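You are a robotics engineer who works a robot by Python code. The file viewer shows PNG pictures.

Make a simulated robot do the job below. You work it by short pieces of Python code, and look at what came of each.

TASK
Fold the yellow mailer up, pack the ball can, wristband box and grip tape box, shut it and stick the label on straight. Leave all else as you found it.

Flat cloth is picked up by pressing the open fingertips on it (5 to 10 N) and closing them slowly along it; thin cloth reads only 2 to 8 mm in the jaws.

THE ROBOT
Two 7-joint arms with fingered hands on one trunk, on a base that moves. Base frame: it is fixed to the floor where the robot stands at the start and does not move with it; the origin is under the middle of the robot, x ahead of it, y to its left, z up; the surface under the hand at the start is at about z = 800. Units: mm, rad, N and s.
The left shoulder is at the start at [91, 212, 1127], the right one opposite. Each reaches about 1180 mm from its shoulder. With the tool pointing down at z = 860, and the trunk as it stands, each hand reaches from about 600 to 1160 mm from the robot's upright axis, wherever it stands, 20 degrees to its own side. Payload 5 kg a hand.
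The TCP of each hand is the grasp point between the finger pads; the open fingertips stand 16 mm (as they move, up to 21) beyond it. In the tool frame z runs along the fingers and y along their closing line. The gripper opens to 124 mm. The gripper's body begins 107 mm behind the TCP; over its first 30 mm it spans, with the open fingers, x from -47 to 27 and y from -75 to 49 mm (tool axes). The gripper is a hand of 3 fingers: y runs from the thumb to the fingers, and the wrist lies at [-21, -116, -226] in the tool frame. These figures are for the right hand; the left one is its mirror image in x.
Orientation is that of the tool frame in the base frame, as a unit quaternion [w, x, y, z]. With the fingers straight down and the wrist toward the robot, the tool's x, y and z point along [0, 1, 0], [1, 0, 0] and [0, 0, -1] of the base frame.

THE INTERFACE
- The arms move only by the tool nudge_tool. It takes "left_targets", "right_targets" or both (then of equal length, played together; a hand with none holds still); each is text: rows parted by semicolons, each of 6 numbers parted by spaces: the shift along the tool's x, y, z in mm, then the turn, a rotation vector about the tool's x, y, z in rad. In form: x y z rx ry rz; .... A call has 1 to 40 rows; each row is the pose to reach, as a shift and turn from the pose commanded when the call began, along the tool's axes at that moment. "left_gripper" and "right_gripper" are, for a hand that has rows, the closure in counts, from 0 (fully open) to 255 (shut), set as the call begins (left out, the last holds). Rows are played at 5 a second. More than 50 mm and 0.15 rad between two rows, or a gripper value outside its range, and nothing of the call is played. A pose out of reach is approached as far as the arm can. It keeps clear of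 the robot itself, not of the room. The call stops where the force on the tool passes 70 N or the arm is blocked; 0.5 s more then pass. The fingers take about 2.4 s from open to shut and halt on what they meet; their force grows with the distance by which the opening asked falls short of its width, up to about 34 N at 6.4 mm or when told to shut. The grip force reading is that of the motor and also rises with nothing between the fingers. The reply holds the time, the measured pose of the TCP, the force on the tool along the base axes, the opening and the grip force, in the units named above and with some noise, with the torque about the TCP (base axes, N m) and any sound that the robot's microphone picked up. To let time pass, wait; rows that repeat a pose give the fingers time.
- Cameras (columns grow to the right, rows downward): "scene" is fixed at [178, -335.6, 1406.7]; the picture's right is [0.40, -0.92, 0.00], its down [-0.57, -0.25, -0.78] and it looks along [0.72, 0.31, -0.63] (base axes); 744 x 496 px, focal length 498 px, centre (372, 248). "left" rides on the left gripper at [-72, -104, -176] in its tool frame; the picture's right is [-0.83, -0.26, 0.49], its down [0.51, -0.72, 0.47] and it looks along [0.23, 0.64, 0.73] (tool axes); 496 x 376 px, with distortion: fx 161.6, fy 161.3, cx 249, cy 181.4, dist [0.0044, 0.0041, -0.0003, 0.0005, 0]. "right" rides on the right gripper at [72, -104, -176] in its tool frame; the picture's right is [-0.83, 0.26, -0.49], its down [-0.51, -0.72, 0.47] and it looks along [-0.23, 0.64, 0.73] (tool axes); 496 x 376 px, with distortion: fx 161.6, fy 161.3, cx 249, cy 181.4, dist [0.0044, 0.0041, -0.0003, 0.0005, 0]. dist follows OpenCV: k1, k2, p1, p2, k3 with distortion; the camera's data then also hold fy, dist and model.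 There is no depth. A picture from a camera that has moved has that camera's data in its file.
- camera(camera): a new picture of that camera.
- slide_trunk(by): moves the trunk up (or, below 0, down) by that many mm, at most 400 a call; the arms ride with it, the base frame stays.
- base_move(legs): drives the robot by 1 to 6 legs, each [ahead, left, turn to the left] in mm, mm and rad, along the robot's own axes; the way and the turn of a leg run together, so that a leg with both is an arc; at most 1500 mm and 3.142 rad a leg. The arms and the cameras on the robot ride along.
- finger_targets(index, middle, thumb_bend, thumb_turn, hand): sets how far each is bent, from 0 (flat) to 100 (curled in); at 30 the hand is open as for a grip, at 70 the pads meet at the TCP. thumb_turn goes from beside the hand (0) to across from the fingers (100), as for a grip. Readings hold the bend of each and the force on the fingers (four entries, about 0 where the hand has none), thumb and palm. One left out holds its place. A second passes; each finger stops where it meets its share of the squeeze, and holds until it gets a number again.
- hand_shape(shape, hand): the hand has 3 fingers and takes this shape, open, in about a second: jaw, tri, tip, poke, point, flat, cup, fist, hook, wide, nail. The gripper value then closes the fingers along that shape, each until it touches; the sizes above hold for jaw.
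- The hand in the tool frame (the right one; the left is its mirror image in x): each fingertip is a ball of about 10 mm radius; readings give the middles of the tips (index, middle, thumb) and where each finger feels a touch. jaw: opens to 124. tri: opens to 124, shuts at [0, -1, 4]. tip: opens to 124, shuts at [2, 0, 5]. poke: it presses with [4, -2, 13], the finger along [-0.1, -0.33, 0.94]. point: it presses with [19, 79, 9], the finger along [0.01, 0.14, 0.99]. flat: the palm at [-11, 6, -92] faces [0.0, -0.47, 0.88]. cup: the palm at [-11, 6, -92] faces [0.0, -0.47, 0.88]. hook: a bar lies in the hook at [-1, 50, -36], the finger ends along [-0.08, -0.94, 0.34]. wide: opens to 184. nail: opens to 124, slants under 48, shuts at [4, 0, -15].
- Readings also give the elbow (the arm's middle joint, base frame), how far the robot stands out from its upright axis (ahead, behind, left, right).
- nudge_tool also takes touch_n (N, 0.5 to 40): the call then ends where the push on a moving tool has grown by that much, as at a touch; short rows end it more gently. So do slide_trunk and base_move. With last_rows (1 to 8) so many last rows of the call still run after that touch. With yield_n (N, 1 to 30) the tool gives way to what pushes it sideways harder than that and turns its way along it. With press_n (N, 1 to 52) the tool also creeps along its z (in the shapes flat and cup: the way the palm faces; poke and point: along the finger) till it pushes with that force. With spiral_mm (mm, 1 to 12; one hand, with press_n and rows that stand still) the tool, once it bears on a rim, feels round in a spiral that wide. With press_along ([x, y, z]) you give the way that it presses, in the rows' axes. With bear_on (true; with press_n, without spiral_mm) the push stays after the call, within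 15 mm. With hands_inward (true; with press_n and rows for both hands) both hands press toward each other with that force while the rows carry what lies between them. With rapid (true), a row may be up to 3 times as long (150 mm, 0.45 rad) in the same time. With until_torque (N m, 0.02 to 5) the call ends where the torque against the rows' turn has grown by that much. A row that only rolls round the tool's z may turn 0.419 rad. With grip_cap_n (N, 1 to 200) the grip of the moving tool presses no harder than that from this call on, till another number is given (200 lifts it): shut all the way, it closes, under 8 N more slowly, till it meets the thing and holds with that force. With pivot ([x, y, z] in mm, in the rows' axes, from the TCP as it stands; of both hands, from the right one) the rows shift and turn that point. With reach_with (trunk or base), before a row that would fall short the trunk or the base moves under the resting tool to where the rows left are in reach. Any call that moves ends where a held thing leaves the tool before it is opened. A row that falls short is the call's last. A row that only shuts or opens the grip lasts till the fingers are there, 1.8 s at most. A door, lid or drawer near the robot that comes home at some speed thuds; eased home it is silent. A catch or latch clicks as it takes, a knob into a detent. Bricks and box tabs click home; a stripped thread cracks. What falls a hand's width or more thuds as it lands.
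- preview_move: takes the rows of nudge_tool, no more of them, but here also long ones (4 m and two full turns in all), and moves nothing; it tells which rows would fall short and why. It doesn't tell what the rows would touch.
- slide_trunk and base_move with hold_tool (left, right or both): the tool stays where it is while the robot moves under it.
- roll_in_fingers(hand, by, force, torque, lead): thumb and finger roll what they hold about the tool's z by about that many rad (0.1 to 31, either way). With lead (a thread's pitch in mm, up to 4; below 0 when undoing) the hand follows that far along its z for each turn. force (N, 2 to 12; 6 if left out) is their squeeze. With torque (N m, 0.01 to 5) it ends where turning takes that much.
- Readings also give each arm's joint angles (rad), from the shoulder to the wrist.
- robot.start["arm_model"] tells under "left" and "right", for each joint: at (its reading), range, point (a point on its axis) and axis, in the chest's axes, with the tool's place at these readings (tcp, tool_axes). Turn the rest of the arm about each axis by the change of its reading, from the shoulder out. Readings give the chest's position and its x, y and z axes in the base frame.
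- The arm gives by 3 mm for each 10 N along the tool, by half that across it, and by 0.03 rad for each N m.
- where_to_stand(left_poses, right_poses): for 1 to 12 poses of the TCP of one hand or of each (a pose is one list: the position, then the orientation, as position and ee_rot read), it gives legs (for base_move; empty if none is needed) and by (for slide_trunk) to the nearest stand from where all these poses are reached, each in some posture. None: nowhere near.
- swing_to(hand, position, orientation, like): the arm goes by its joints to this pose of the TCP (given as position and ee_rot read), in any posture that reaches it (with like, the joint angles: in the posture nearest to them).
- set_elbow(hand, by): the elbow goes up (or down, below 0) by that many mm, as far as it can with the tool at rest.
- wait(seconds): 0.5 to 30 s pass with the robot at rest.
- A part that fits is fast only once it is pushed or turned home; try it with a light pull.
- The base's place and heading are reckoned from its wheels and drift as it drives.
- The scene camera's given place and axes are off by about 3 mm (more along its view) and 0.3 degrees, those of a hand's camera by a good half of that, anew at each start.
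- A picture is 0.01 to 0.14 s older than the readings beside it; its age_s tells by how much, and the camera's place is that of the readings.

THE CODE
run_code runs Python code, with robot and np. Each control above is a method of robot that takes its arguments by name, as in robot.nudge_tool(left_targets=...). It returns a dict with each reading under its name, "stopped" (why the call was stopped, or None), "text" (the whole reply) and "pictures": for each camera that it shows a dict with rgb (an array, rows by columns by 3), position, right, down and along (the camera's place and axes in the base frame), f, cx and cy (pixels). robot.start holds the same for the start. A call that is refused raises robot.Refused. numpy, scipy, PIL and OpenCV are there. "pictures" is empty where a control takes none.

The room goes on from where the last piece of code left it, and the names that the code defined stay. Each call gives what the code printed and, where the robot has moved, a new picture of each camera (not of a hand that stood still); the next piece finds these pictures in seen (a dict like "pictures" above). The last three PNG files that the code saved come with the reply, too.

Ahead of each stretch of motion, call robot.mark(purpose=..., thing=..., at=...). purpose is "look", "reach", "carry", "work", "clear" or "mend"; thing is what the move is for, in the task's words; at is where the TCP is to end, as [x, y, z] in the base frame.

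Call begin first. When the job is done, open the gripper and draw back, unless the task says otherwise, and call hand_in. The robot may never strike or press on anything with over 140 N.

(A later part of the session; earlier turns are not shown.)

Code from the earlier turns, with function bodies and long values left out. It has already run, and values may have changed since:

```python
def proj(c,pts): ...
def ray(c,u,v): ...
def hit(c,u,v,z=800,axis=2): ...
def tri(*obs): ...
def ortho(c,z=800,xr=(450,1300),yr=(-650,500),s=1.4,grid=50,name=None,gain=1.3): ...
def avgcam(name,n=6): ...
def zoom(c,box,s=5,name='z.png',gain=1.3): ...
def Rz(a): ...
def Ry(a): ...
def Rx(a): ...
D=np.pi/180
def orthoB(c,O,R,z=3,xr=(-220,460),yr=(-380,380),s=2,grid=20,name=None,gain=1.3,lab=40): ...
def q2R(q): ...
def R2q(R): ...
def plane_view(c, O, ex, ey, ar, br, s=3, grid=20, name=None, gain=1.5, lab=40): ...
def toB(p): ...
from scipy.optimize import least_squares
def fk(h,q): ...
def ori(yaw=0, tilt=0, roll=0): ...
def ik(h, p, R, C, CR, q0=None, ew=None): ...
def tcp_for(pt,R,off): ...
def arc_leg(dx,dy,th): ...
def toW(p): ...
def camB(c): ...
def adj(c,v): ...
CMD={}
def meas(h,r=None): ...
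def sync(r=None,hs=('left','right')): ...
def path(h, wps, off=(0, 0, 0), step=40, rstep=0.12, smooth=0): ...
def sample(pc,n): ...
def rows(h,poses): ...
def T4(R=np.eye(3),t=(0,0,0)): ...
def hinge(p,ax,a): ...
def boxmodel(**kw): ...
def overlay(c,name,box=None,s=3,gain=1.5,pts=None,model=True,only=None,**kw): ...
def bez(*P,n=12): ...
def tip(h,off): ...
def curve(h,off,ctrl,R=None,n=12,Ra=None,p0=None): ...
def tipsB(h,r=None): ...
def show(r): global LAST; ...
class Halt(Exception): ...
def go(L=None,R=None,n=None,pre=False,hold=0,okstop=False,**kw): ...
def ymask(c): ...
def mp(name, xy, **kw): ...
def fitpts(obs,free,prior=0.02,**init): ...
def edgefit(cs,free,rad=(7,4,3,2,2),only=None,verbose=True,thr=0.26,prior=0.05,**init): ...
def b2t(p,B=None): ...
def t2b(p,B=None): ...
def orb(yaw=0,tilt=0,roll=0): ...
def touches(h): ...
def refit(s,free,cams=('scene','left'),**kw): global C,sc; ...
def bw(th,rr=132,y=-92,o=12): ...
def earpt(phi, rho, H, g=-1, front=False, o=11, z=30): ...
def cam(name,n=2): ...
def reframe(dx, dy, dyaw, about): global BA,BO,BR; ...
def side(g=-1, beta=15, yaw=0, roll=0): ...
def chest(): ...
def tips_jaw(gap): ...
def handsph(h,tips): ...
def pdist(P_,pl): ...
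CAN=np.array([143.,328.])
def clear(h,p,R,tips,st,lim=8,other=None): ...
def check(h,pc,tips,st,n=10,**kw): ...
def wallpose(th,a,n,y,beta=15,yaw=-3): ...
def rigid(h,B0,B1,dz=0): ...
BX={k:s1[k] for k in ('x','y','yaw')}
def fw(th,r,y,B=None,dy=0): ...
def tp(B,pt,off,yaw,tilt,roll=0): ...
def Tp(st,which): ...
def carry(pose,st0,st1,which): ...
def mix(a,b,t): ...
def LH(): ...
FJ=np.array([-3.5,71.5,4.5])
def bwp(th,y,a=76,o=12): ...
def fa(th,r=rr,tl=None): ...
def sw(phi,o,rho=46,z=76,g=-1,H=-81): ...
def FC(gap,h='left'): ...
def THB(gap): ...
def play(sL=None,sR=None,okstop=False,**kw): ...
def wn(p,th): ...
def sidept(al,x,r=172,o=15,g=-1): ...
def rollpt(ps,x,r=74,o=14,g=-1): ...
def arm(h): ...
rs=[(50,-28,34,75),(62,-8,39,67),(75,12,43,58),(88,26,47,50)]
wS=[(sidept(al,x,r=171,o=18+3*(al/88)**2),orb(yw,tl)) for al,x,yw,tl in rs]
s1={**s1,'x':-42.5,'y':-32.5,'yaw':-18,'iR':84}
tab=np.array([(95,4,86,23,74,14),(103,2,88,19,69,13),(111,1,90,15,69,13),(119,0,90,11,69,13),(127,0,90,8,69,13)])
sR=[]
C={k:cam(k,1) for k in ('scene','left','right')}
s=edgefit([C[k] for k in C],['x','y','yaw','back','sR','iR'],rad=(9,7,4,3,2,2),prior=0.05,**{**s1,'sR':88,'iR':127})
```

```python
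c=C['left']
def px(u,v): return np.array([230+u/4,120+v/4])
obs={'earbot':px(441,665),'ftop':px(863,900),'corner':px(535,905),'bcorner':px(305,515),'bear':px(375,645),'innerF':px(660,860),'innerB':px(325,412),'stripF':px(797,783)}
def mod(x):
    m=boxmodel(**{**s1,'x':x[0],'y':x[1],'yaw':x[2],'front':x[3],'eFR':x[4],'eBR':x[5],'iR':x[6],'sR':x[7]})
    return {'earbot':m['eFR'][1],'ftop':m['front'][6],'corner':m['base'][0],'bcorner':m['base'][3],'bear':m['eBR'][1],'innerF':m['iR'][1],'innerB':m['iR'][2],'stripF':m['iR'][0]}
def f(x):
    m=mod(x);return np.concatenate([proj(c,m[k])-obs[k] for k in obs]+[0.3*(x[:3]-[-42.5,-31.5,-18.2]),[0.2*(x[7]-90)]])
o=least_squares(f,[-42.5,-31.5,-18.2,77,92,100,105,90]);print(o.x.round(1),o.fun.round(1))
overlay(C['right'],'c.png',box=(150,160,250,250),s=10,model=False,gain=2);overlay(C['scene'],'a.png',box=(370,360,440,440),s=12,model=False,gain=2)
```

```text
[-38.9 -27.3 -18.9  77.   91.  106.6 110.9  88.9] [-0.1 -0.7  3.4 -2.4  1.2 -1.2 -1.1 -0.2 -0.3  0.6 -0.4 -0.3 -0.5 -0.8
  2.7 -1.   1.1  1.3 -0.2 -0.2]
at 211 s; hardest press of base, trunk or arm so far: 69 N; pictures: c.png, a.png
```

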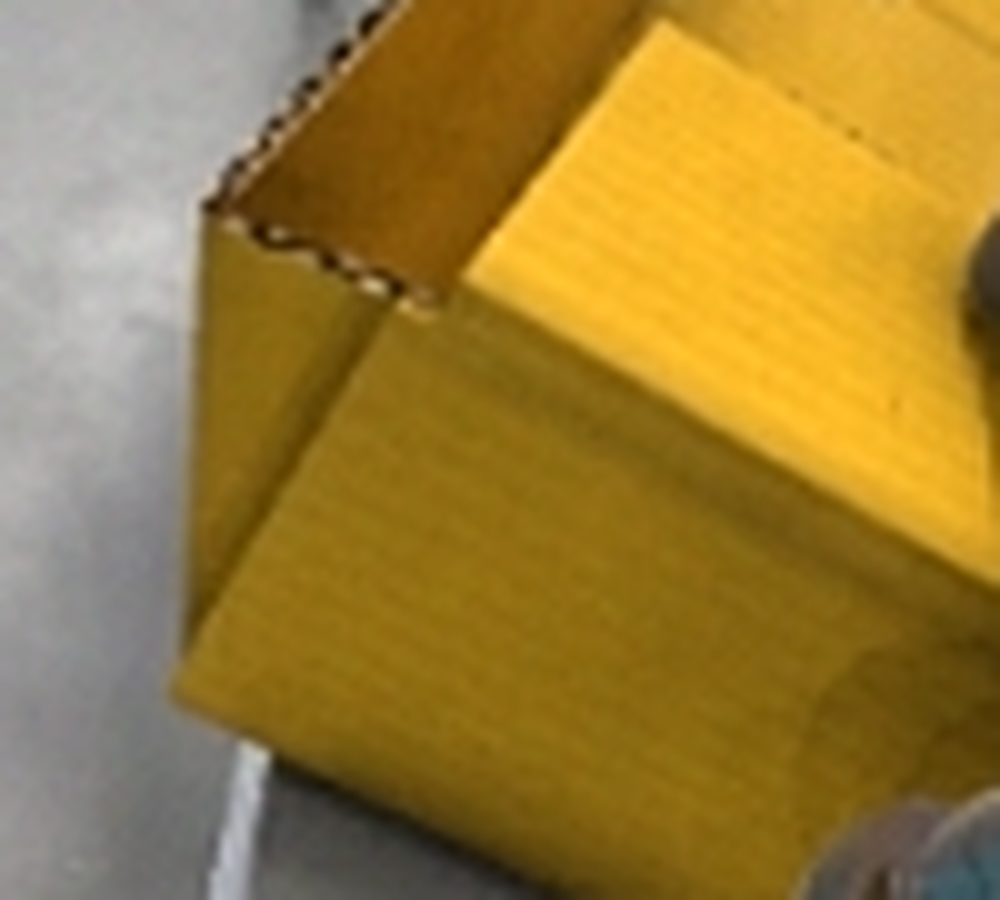

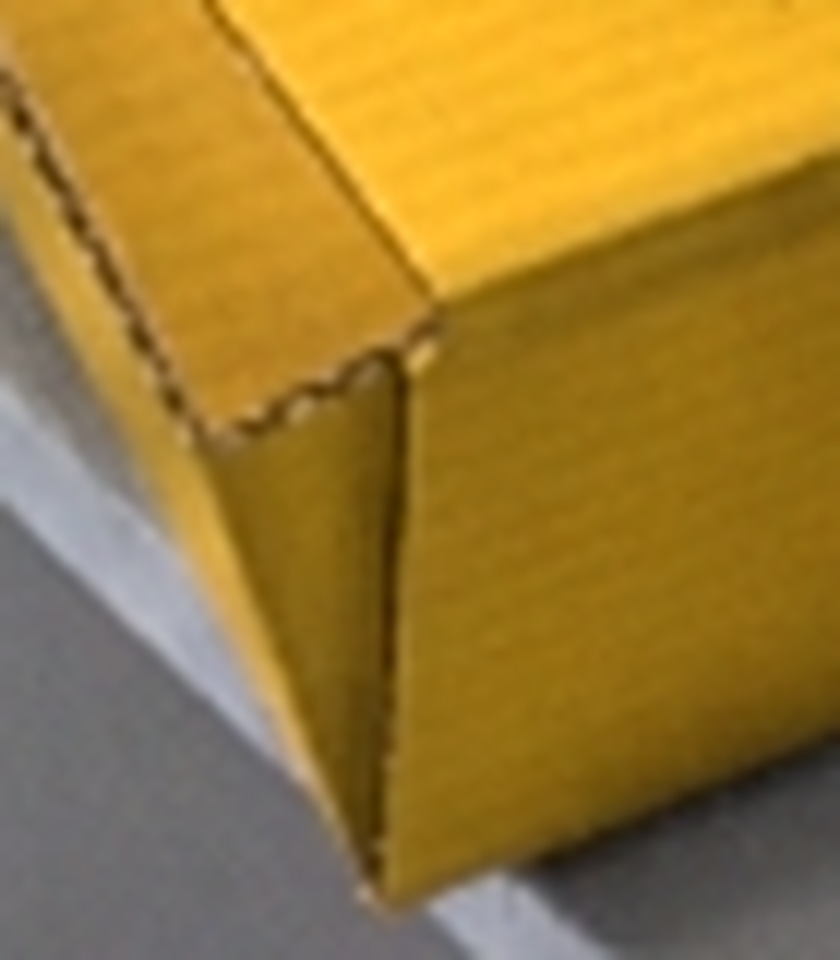

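```python
for i in range(3):
    r=robot.wait(seconds=1);print(r['clock'],meas('right',r)[0].round(1),r['right_mean force'],r['right_finger forces'],r['left_mean force'])
show(r)
c=cam('right',1);overlay(c,'c.png',box=(150,160,250,250),s=10,model=False,gain=2)
```

```text
212.1 [ -77.2 -127.7   94.3] [0.43, -1.28, 32.69] [0.1, 31.2, 0.0, 0.1, 0.0, 0.1] [0.51, -2.39, 4.69]
213.1 [ -77.4 -127.3   94.2] [1.04, -1.33, 32.91] [0.0, 30.8, 0.0, 0.1, 0.0, 0.0] [0.7, -2.05, 4.0]
214.1 [ -77.4 -127.2   94.1] [1.17, -0.62, 31.72] [0.0, 29.8, 0.0, 0.1, 0.0, 0.1] [0.07, -1.95, 3.47]
t=214.1 stop=None
 left: B[61.  45.  51.5] F[ 1.5 -2.3  3.1] gap 6.4 g 18.6 elb[-322.  575.  166.] ff[20.1, 0.0, 0.0, 0.0, 17.9, 0.0] tips[[74, 36, 58], [78, 37, 37], [54, 45, 53]]
 right: B[ -77.4 -127.2   94.1] F[ 1.7  0.6 31.2] gap 68.7 g 0.1 elb[-525. -420.  361.] ff[0.0, 29.8, 0.0, 0.1, 0.0, 0.1] tips[[-72, -83, 97], [-48, -89, 98], [-91, -168, 83]]
   left_mean force [0.07, -1.95, 3.47]
   left_touch [[-6.5, 9.1, 2.3], None, [-2.0, 2.4, 1.9]]
   right_mean force [1.17, -0.62, 31.72]
   right_touch [None, [-10.0, 42.5, 15.4], None]
at 214 s; hardest press of base, trunk or arm so far: 69 N; pictures: scene, right, c.png
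```

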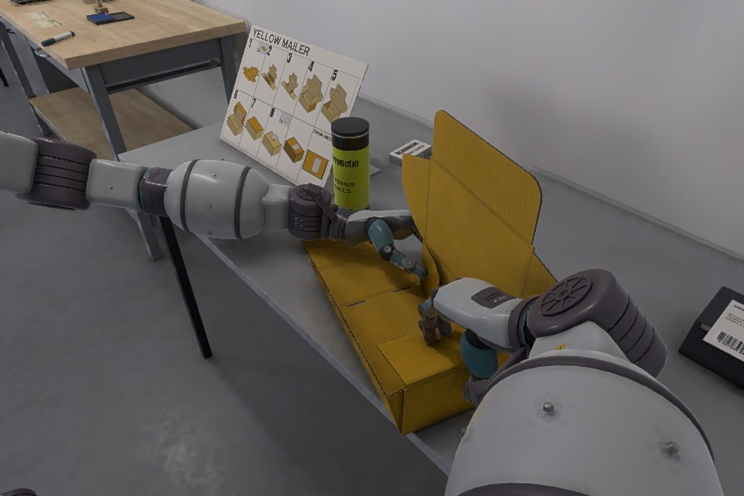

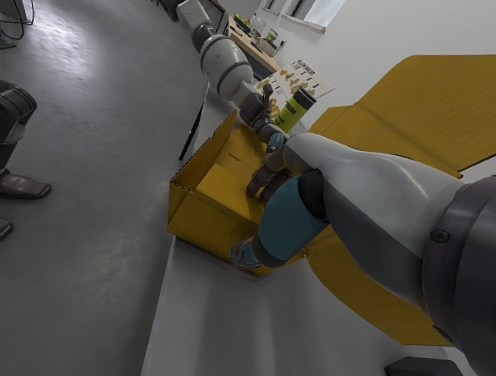

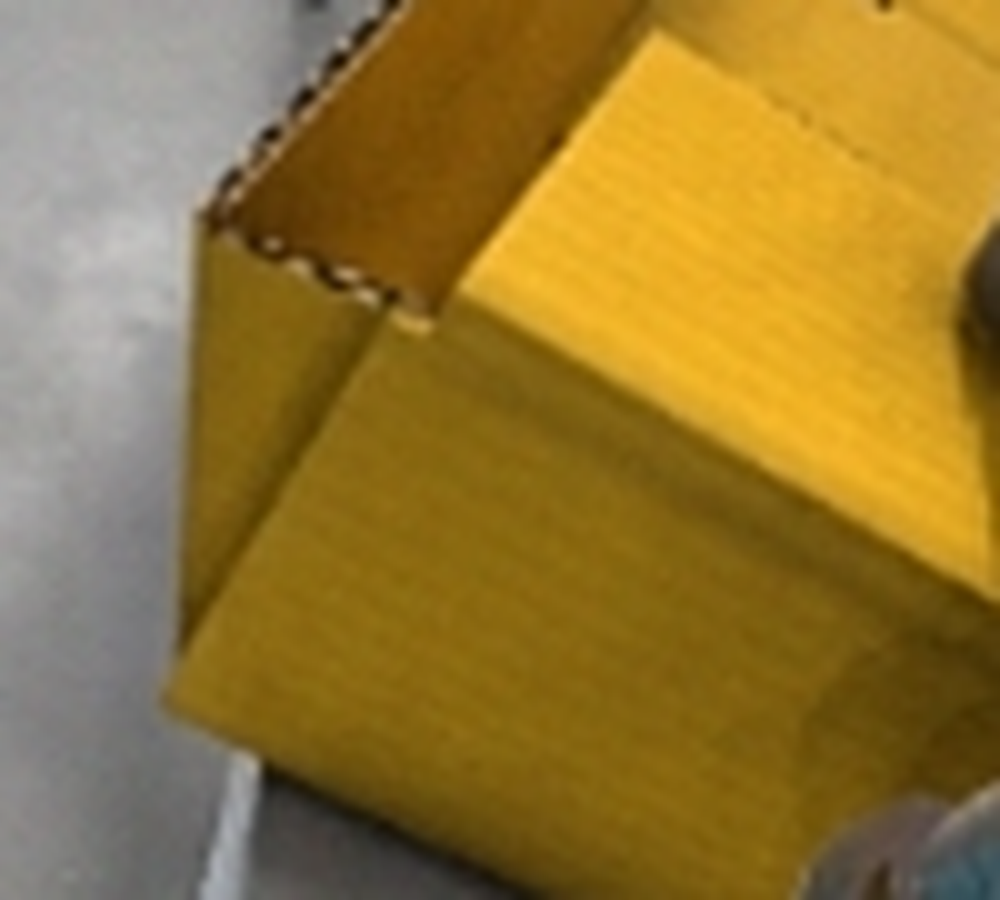

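```python
s1={**s1,'x':-42,'y':-31,'yaw':-18.3,'iR':105};BX.update(x=s1['x'],y=s1['y'],yaw=s1['yaw'])
C0={k:cam(k,3) for k in ('scene','left')}
fr=['x','y','yaw','back','lid']
s0=edgefit([C0['scene'],C0['left']],fr,prior=0.05,only=['lid','tuck','dL','dR','back','base','sL','iL'],**s1)
R_=orb(88,18);pu=rollpt(92,2,r=72,o=13)-R_@FC(69,'right')
sRr=sample(path('right',[(pu,R_)]),4)+[(pu,R_)]*2
p,R=CMD['left'];ex=Rz(BX['yaw']*D)@[1,0,0];Rn=Rz(BX['yaw']*D)@Ry(5*D)@Rz(-BX['yaw']*D)@R
sLl=[CMD['left']]*3+sample(path('left',[(p+ex*4.5+[0,0,-1.5],Rn)]),3)
robot.mark(purpose='mend',thing='right inner wall of the yellow mailer',at=toW(pu).tolist())
r=play(sLl,sRr)
C={k:cam(k,2) for k in ('scene','left','right')}
s=edgefit([C['scene'],C['left']],fr,prior=0.05,only=['lid','tuck','dL','dR','back','base','sL','iL'],**{**s1,'back':86})
overlay(C['right'],'c.png',box=(150,150,260,250),s=9,model=False,gain=2);overlay(C['left'],'b.png',box=(280,190,470,360),s=6,model=False,gain=2.2);overlay(C0['left'],'a.png',box=(280,190,470,360),s=6,model=False,gain=2.2)
```

```text
{'x': -41.3, 'y': -26.8, 'yaw': -18.4, 'back': 87.9, 'lid': 3.7} n [80, 52] med 0.48
t=216.5 stop=None
 left: B[68.8 42.  50.6] F[-0.3 -0.7  9. ] gap 6.3 g 19.5 elb[-304.  580.  183.] ff[19.5, 0.1, 0.0, 0.0, 20.2, 0.0] tips[[82, 33, 56], [84, 34, 34], [62, 42, 53]]
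 right: B[ -78.  -120.8  111.1] F[-0.6 -0.7  0.9] gap 68.9 g 0.1 elb[-540. -426.  362.] ff[0.1, 0.6, 0.0, 0.0, 0.5, 0.1] tips[[-72, -77, 121], [-48, -85, 121], [-92, -161, 94]]
   left_touch [[-6.1, 8.8, 3.5], None, [-3.5, 1.1, 1.8]]
   right_touch [None, [-12.0, 43.4, 15.9], [0.7, -35.0, 5.9]]
  off by left [ 1.5 -0.5  4.1]
{'x': -42.1, 'y': -29.6, 'yaw': -18.2, 'back': 81.5, 'lid': 2.7} n [89, 37] med 0.56
at 216 s; hardest press of base, trunk or arm so far: 69 N; pictures: scene, right, left, c.png, b.png, a.png
```

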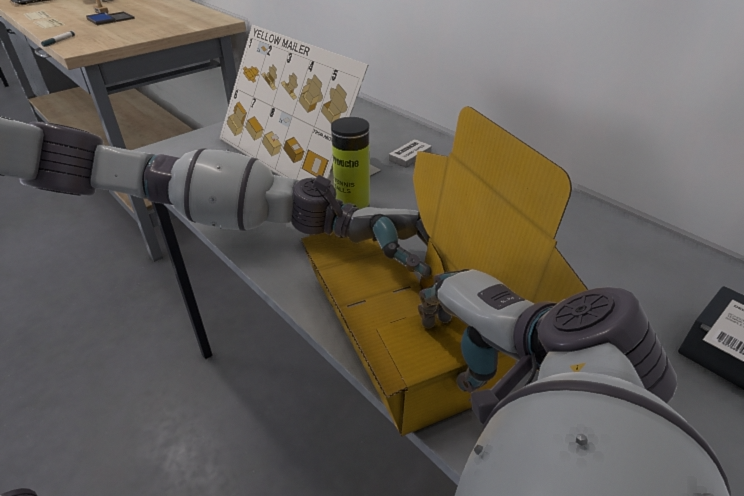

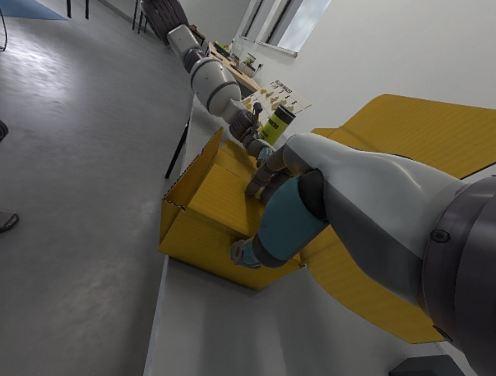

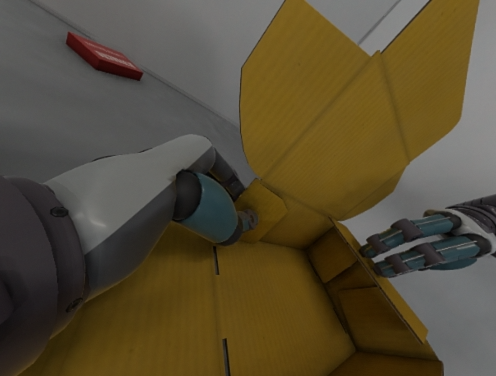

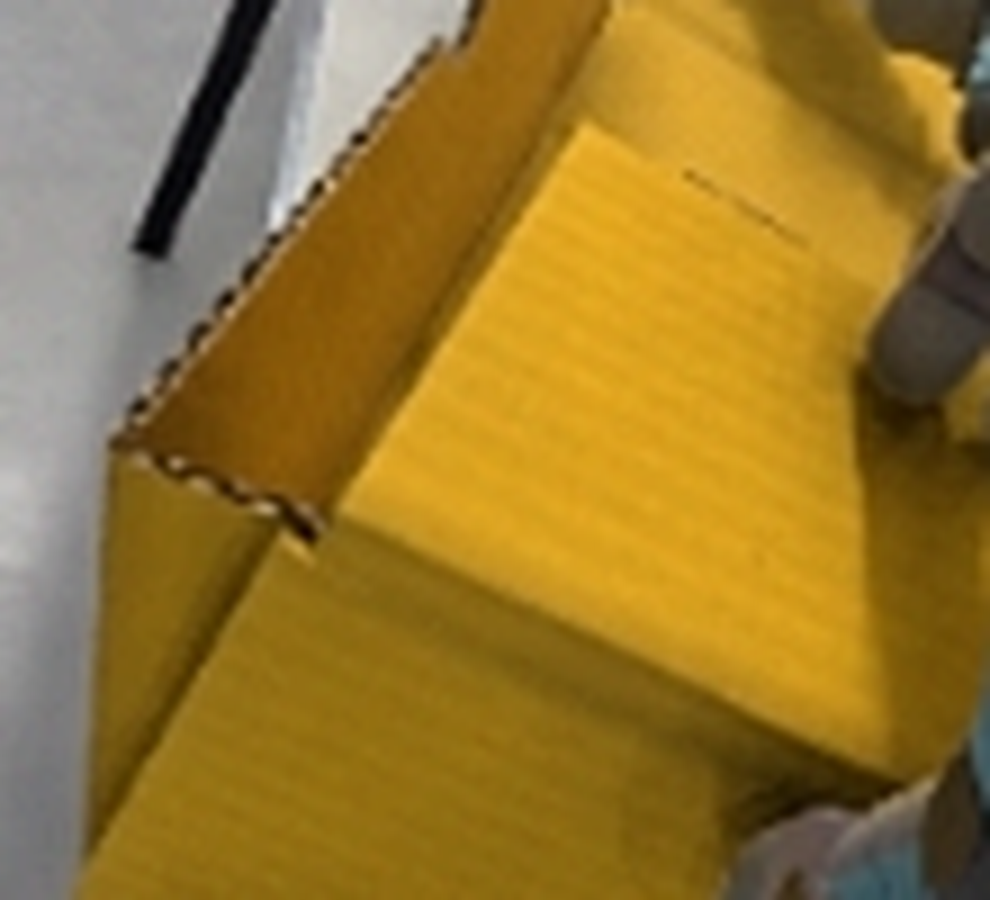

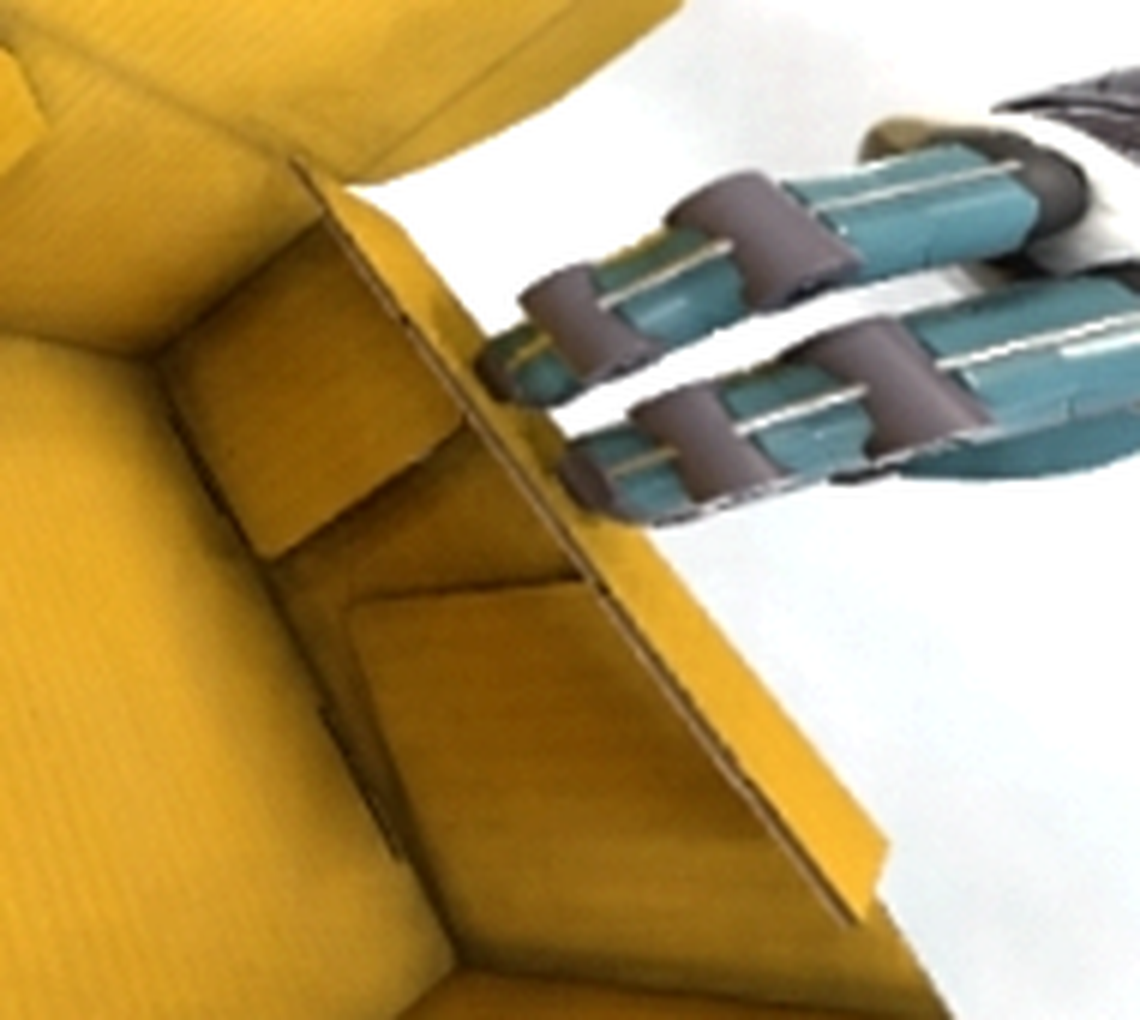

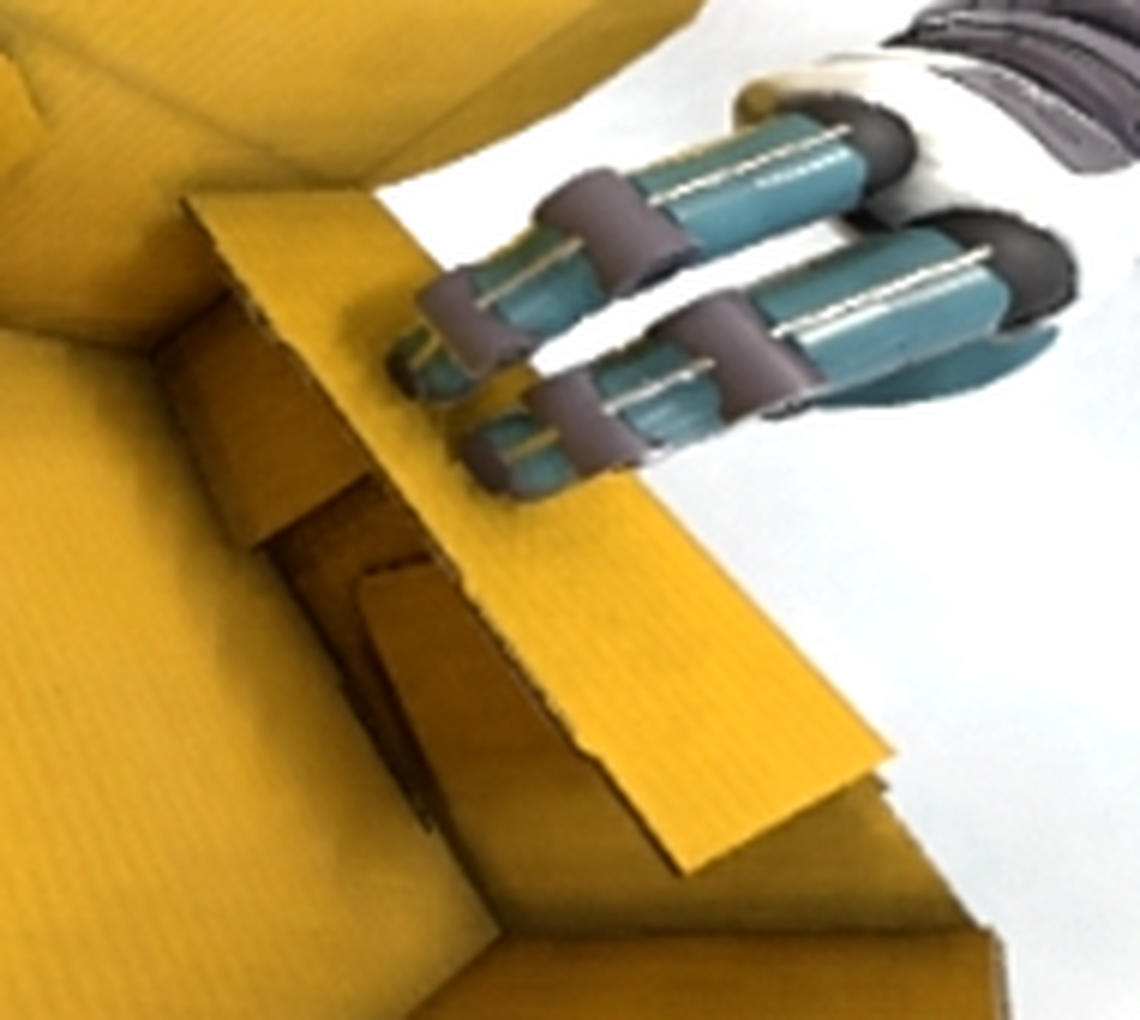

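```python
tab=np.array([(100,2,88,17,69,13),(108,1,90,15,69,13),(116,0,90,12,69,13),(125,0,90,8,69,13)])
sR=[]
for ps,x,yw,tl,g,o in tab:
    R_=orb(yw,tl);sR.append((rollpt(ps,x,r=72,o=o)-R_@FC(g,'right'),R_))
robot.mark(purpose='work',thing='right inner wall of the yellow mailer',at=toW(sR[-1][0]).tolist())
r=play(None,sR,touch_n=6)
print([t2b(t).round() for t in tipsB('right')])
C={k:cam(k,2) for k in ('scene','left','right')}
overlay(C['right'],'c.png',box=(150,150,260,250),s=9,model=False,gain=2);overlay(C['left'],'b.png',box=(280,190,470,360),s=6,model=False,gain=2.2)
```

```text
t=218.3 stop=stopped in row 4 (right hand): the force on the tool changed by as much as was asked; the commanded pose now lies on the row's line, as far along as the tool got
 left: B[66.6 41.5 50. ] F[-1.3 -0.1  2.2] gap 6.4 g 19.7 elb[-304.  580.  183.] ff[19.2, 0.0, 0.0, 0.0, 20.1, 0.0] tips[[80, 32, 56], [82, 34, 34], [60, 41, 52]]
 right: B[ -76.3 -121.3   89.8] F[ 0.8 -0.4  2.9] gap 62.4 g 3.9 elb[-523. -421.  352.] ff[0.7, 3.0, 0.0, 0.0, 1.2, 0.0] tips[[-71, -81, 94], [-49, -85, 93], [-89, -160, 76]]
   left_touch [[-5.4, 8.3, 2.6], None, [-2.0, 0.6, 1.7]]
   right_touch [[8.0, 34.2, 12.0], [-15.0, 40.6, 16.8], [0.3, -33.2, 6.1]]
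   stopped in row 4 (right hand) the force on the tool changed by as much as was asked; the commanded pose now lies on the row's line, as far along as the tool got
  off by right [ 1.6  6.3 12.8]
[array([-12., -57.,  94.]), array([ 11., -54.,  93.]), array([  -4., -137.,   76.])]
at 218 s; hardest press of base, trunk or arm so far: 69 N; pictures: scene, right, c.png, b.png
```

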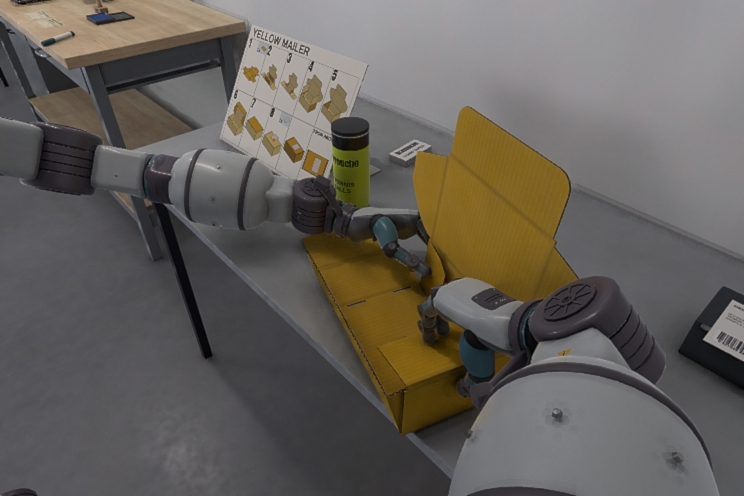

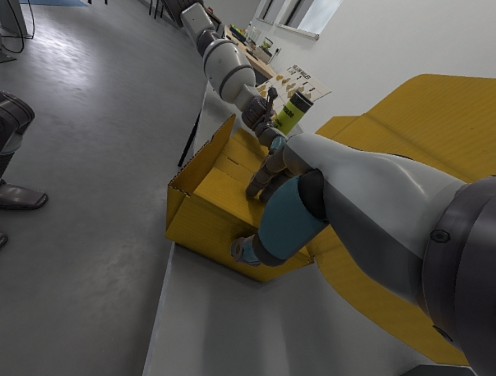

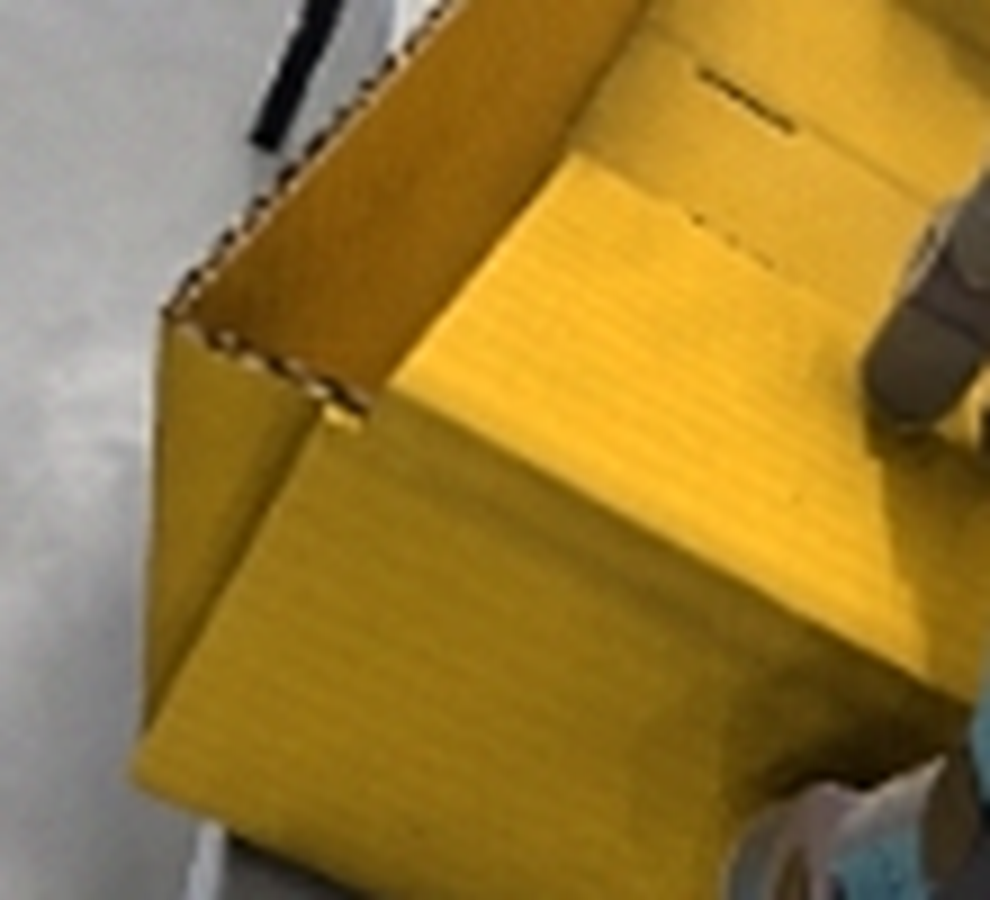

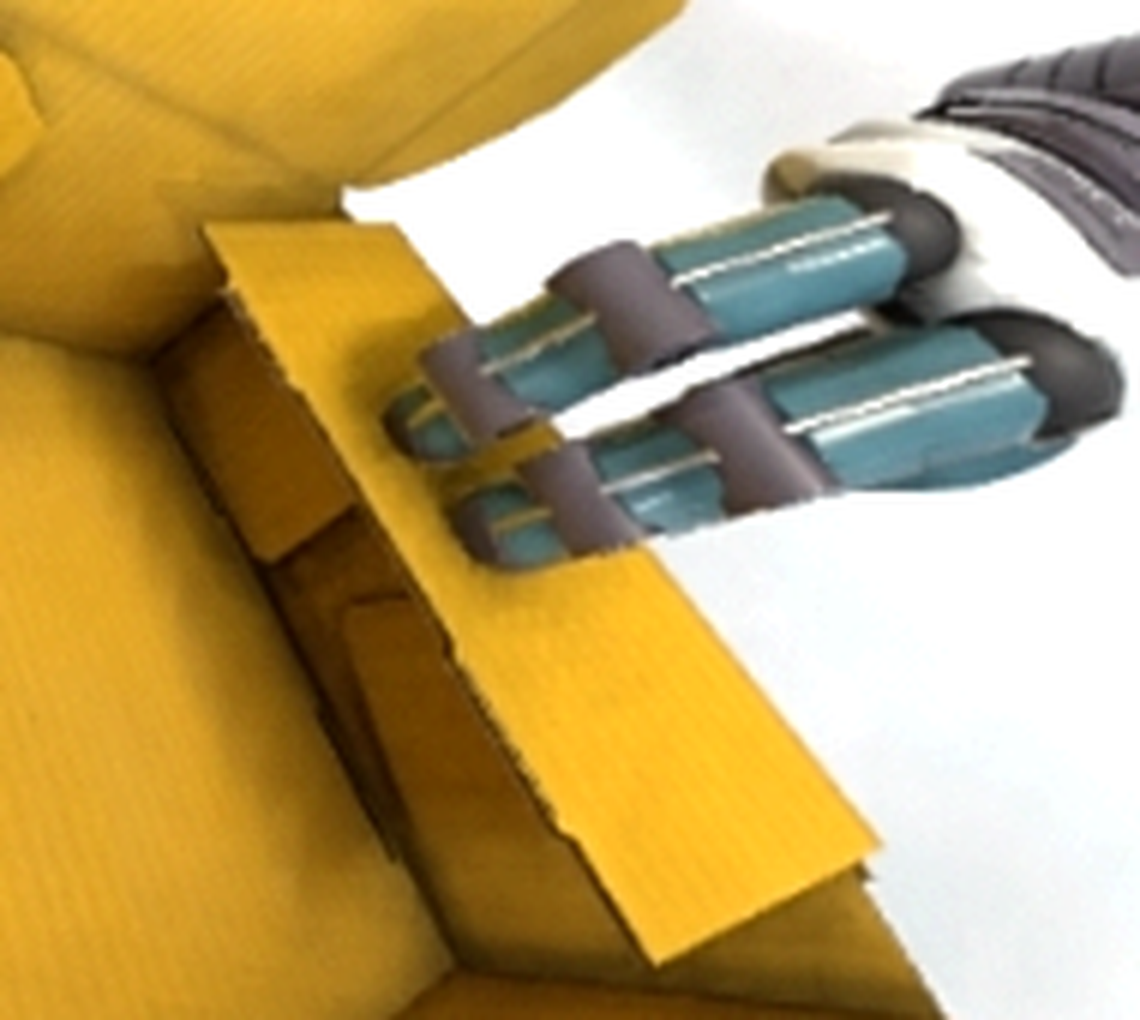

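```python
tab=np.array([(117,0,90,12,64,13),(123,0,90,10,64,13),(129,0,90,8,64,13)])
sR=[]
for ps,x,yw,tl,g,o in tab:
    R_=orb(yw,tl);sR.append((rollpt(ps,x,r=72,o=o)-R_@FC(g,'right'),R_))
robot.mark(purpose='work',thing='right inner wall of the yellow mailer',at=toW(sR[-1][0]).tolist())
r=play(None,sR,touch_n=13)
print([t2b(t).round() for t in tipsB('right')])
C={k:cam(k,2) for k in ('scene','left','right')}
overlay(C['right'],'c.png',box=(150,150,260,250),s=9,model=False,gain=2);overlay(C['left'],'b.png',box=(280,190,470,360),s=6,model=False,gain=2.2)
```

```text
t=219.5 stop=stopped in row 3 (right hand): the held thing left the tool; the commanded pose is now the measured one
 left: B[67.1 41.4 50.1] F[-0.2 -1.3  1.8] gap 6.4 g 19.3 elb[-303.  578.  185.] ff[19.3, 0.1, 0.0, 0.0, 19.0, 0.0] tips[[80, 32, 56], [83, 34, 34], [60, 42, 53]]
 right: B[ -75.4 -121.2   89.9] F[ 1.4 -1.1  2.6] gap 69.9 g 0.0 elb[-518. -421.  358.] ff[0.2, 2.3, 0.1, 0.0, 0.1, 0.0] tips[[-70, -75, 94], [-48, -84, 94], [-89, -162, 77]]
   left_touch [[-5.2, 9.6, 2.5], None, [-2.0, 1.8, 1.8]]
   right_touch [None, [-10.2, 43.7, 15.4], None]
   stopped in row 3 (right hand) the held thing left the tool; the commanded pose is now the measured one
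  off by right [ 2.5  6.2 17.1]
[array([-13., -51.,  94.]), array([ 11., -52.,  94.]), array([  -3., -139.,   77.])]
at 220 s; hardest press of base, trunk or arm so far: 69 N; pictures: scene, right, c.png, b.png
```

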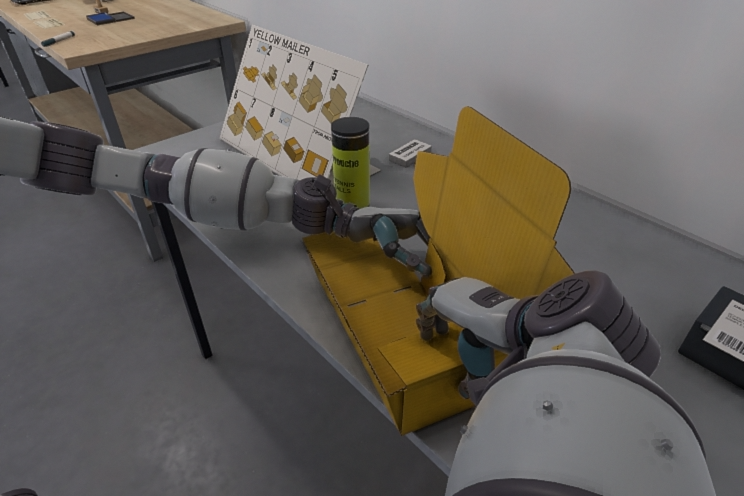

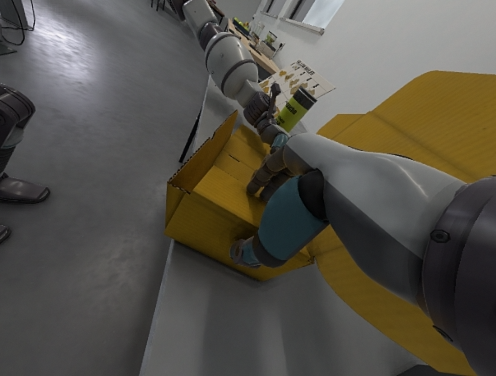

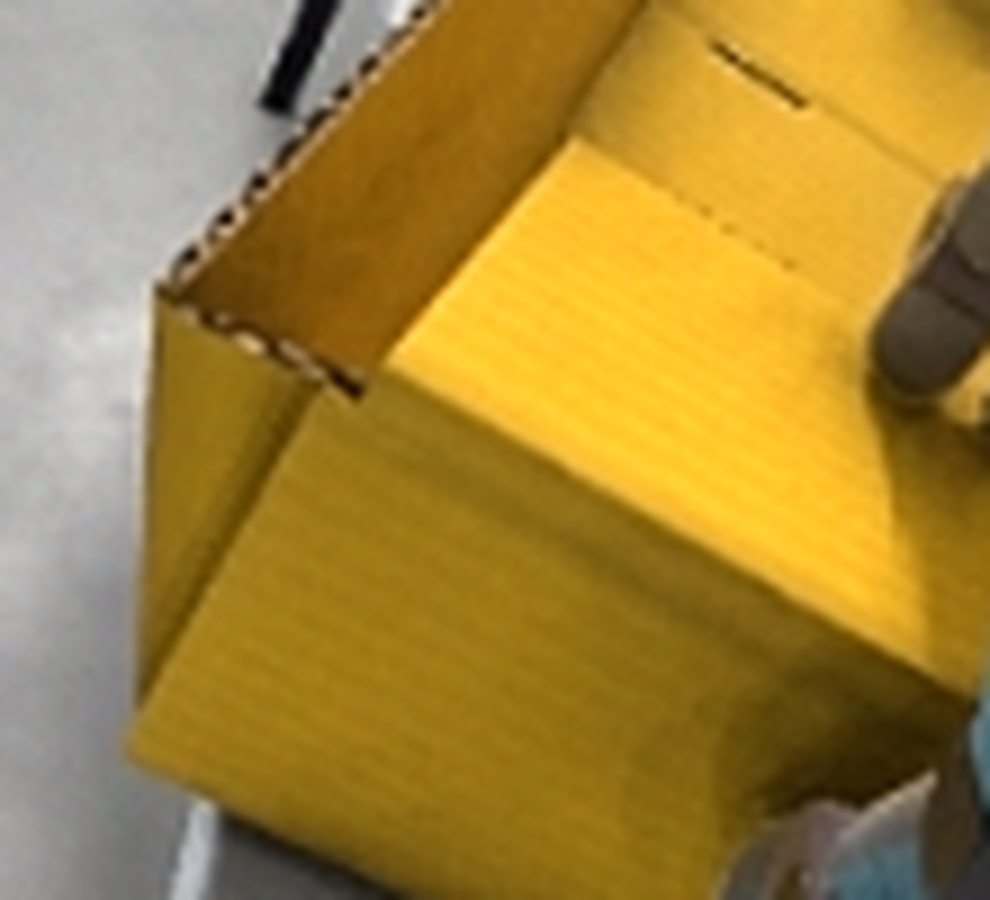

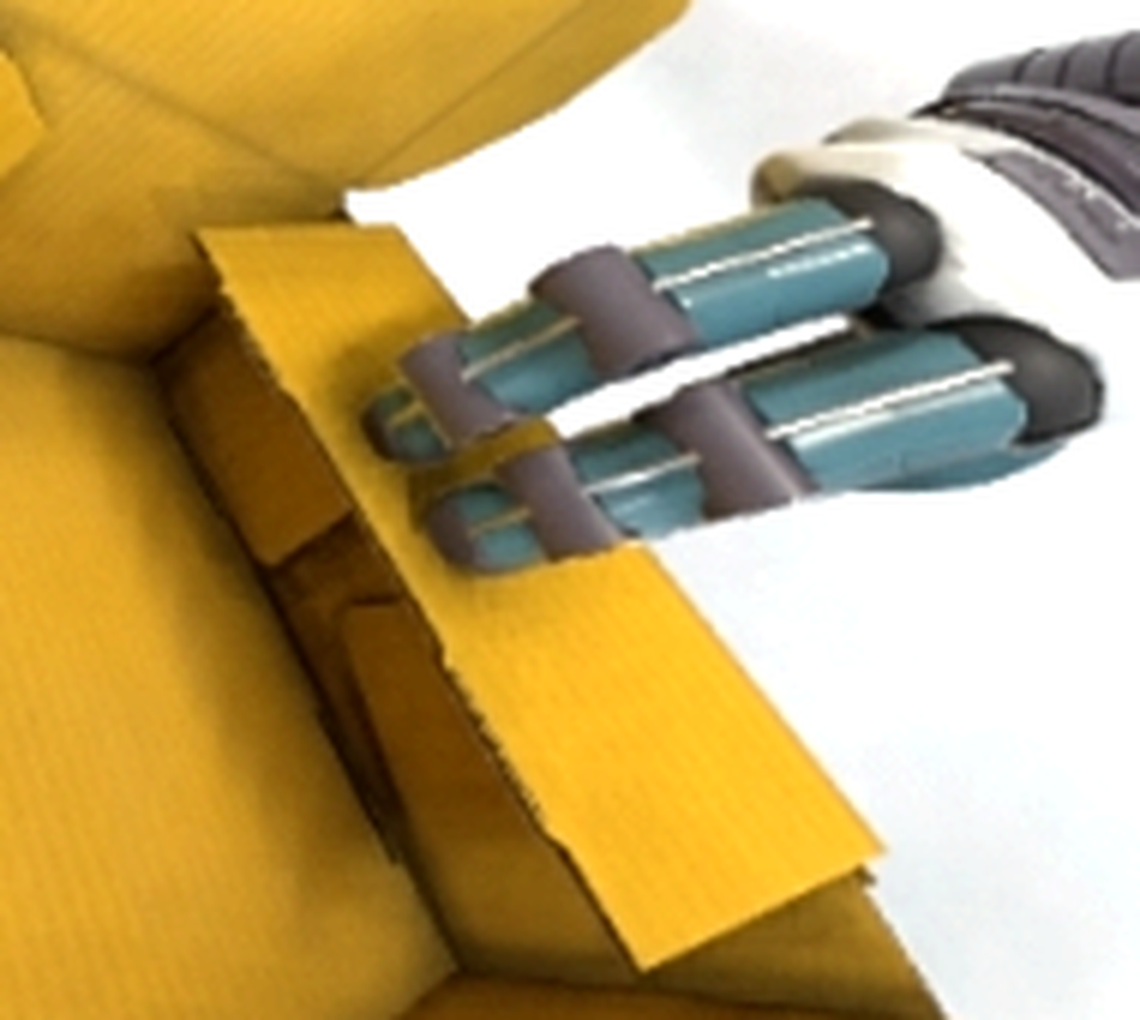

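```python
p,R=CMD['left'];ex=Rz(BX['yaw']*D)@[1,0,0];Rn=Rz(BX['yaw']*D)@Ry(-3.5*D)@Rz(-BX['yaw']*D)@R
robot.mark(purpose='mend',thing='back wall of the yellow mailer',at=toW(p-ex*4.5).tolist())
r=go(L=path('left',[(p-ex*4.5,Rn)]),n=2)
p,R=CMD['right']
robot.mark(purpose='mend',thing='right inner wall of the yellow mailer',at=toW(p+[0,0,-3]).tolist())
r=go(R=path('right',[(p+[0,0,-3],R)]),n=1,hold=3,press_n=11,bear_on=True,right_gripper=100)
C={k:cam(k,2) for k in ('scene','left','right')}
s=edgefit([C['scene'],C['left']],fr,prior=0.05,only=['lid','tuck','dL','dR','back','base','sL','iL'],**{**s1,'back':86})
s1={**s1,**{k:s[k] for k in fr}};BX.update(x=s1['x'],y=s1['y'],yaw=s1['yaw'])
print([t2b(t).round() for t in tipsB('left')],t2b((*CAN,0)).round())
overlay(C['scene'],'a.png',box=(250,90,700,496),s=3,**s1)
```

```text
t=220.4 stop=None
 left: B[63.3 43.  50. ] F[-0.1 -0.5  4.4] gap 6.3 g 18.8 elb[-317.  577.  171.] ff[19.6, 0.0, 0.0, 0.0, 18.8, 0.0] tips[[76, 34, 56], [80, 35, 35], [57, 44, 53]]
 right: B[ -75.3 -121.1   90. ] F[0.2 0.3 2.8] gap 68.5 g 0.1 elb[-519. -419.  354.] ff[0.0, 2.8, 0.1, 0.0, 0.0, 0.0] tips[[-70, -76, 93], [-48, -85, 94], [-89, -162, 77]]
   left_touch [[-6.4, 8.7, 2.8], None, [-1.9, 2.4, 2.0]]
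   right_touch [None, [-10.1, 43.2, 16.3], None]
  off by left [ 0.3 -1.   3.5]
t=221.7 stop=None
 left: B[62.9 43.2 50.1] F[-0.1 -1.2  3.8] gap 6.3 g 19.4 elb[-317.  574.  165.] ff[19.4, 0.0, 0.1, 0.0, 18.8, 0.0] tips[[76, 34, 57], [79, 35, 35], [56, 44, 53]]
 right: B[ -75.  -118.8   82.4] F[-0.3  0.9  6.5] gap 75.8 g 0.0 elb[-520. -418.  349.] ff[1.1, 4.6, 0.0, 0.0, 0.0, 0.1] tips[[-69, -71, 87], [-45, -77, 88], [-89, -164, 69]]
   left_mean force [-0.72, -0.78, 3.35]
   left_touch [[-5.8, 9.0, 3.2], None, [-2.3, 2.0, 2.0]]
   right_mean force [-0.36, 0.32, 5.49]
   right_still pressing with 11
   right_touch [[8.8, 42.6, 12.2], [-10.2, 48.3, 16.4], None]
  off by right [ 0.3  2.4 -4.5]
{'x': -40.3, 'y': -27.1, 'yaw': -18.7, 'back': 87.7, 'lid': 1.7} n [85, 38] med 0.39
[array([90., 95., 57.]), array([93., 98., 35.]), array([69., 98., 53.])] [ 60. 395.   0.]
at 222 s; hardest press of base, trunk or arm so far: 69 N; pictures: scene, right, left, a.png
```

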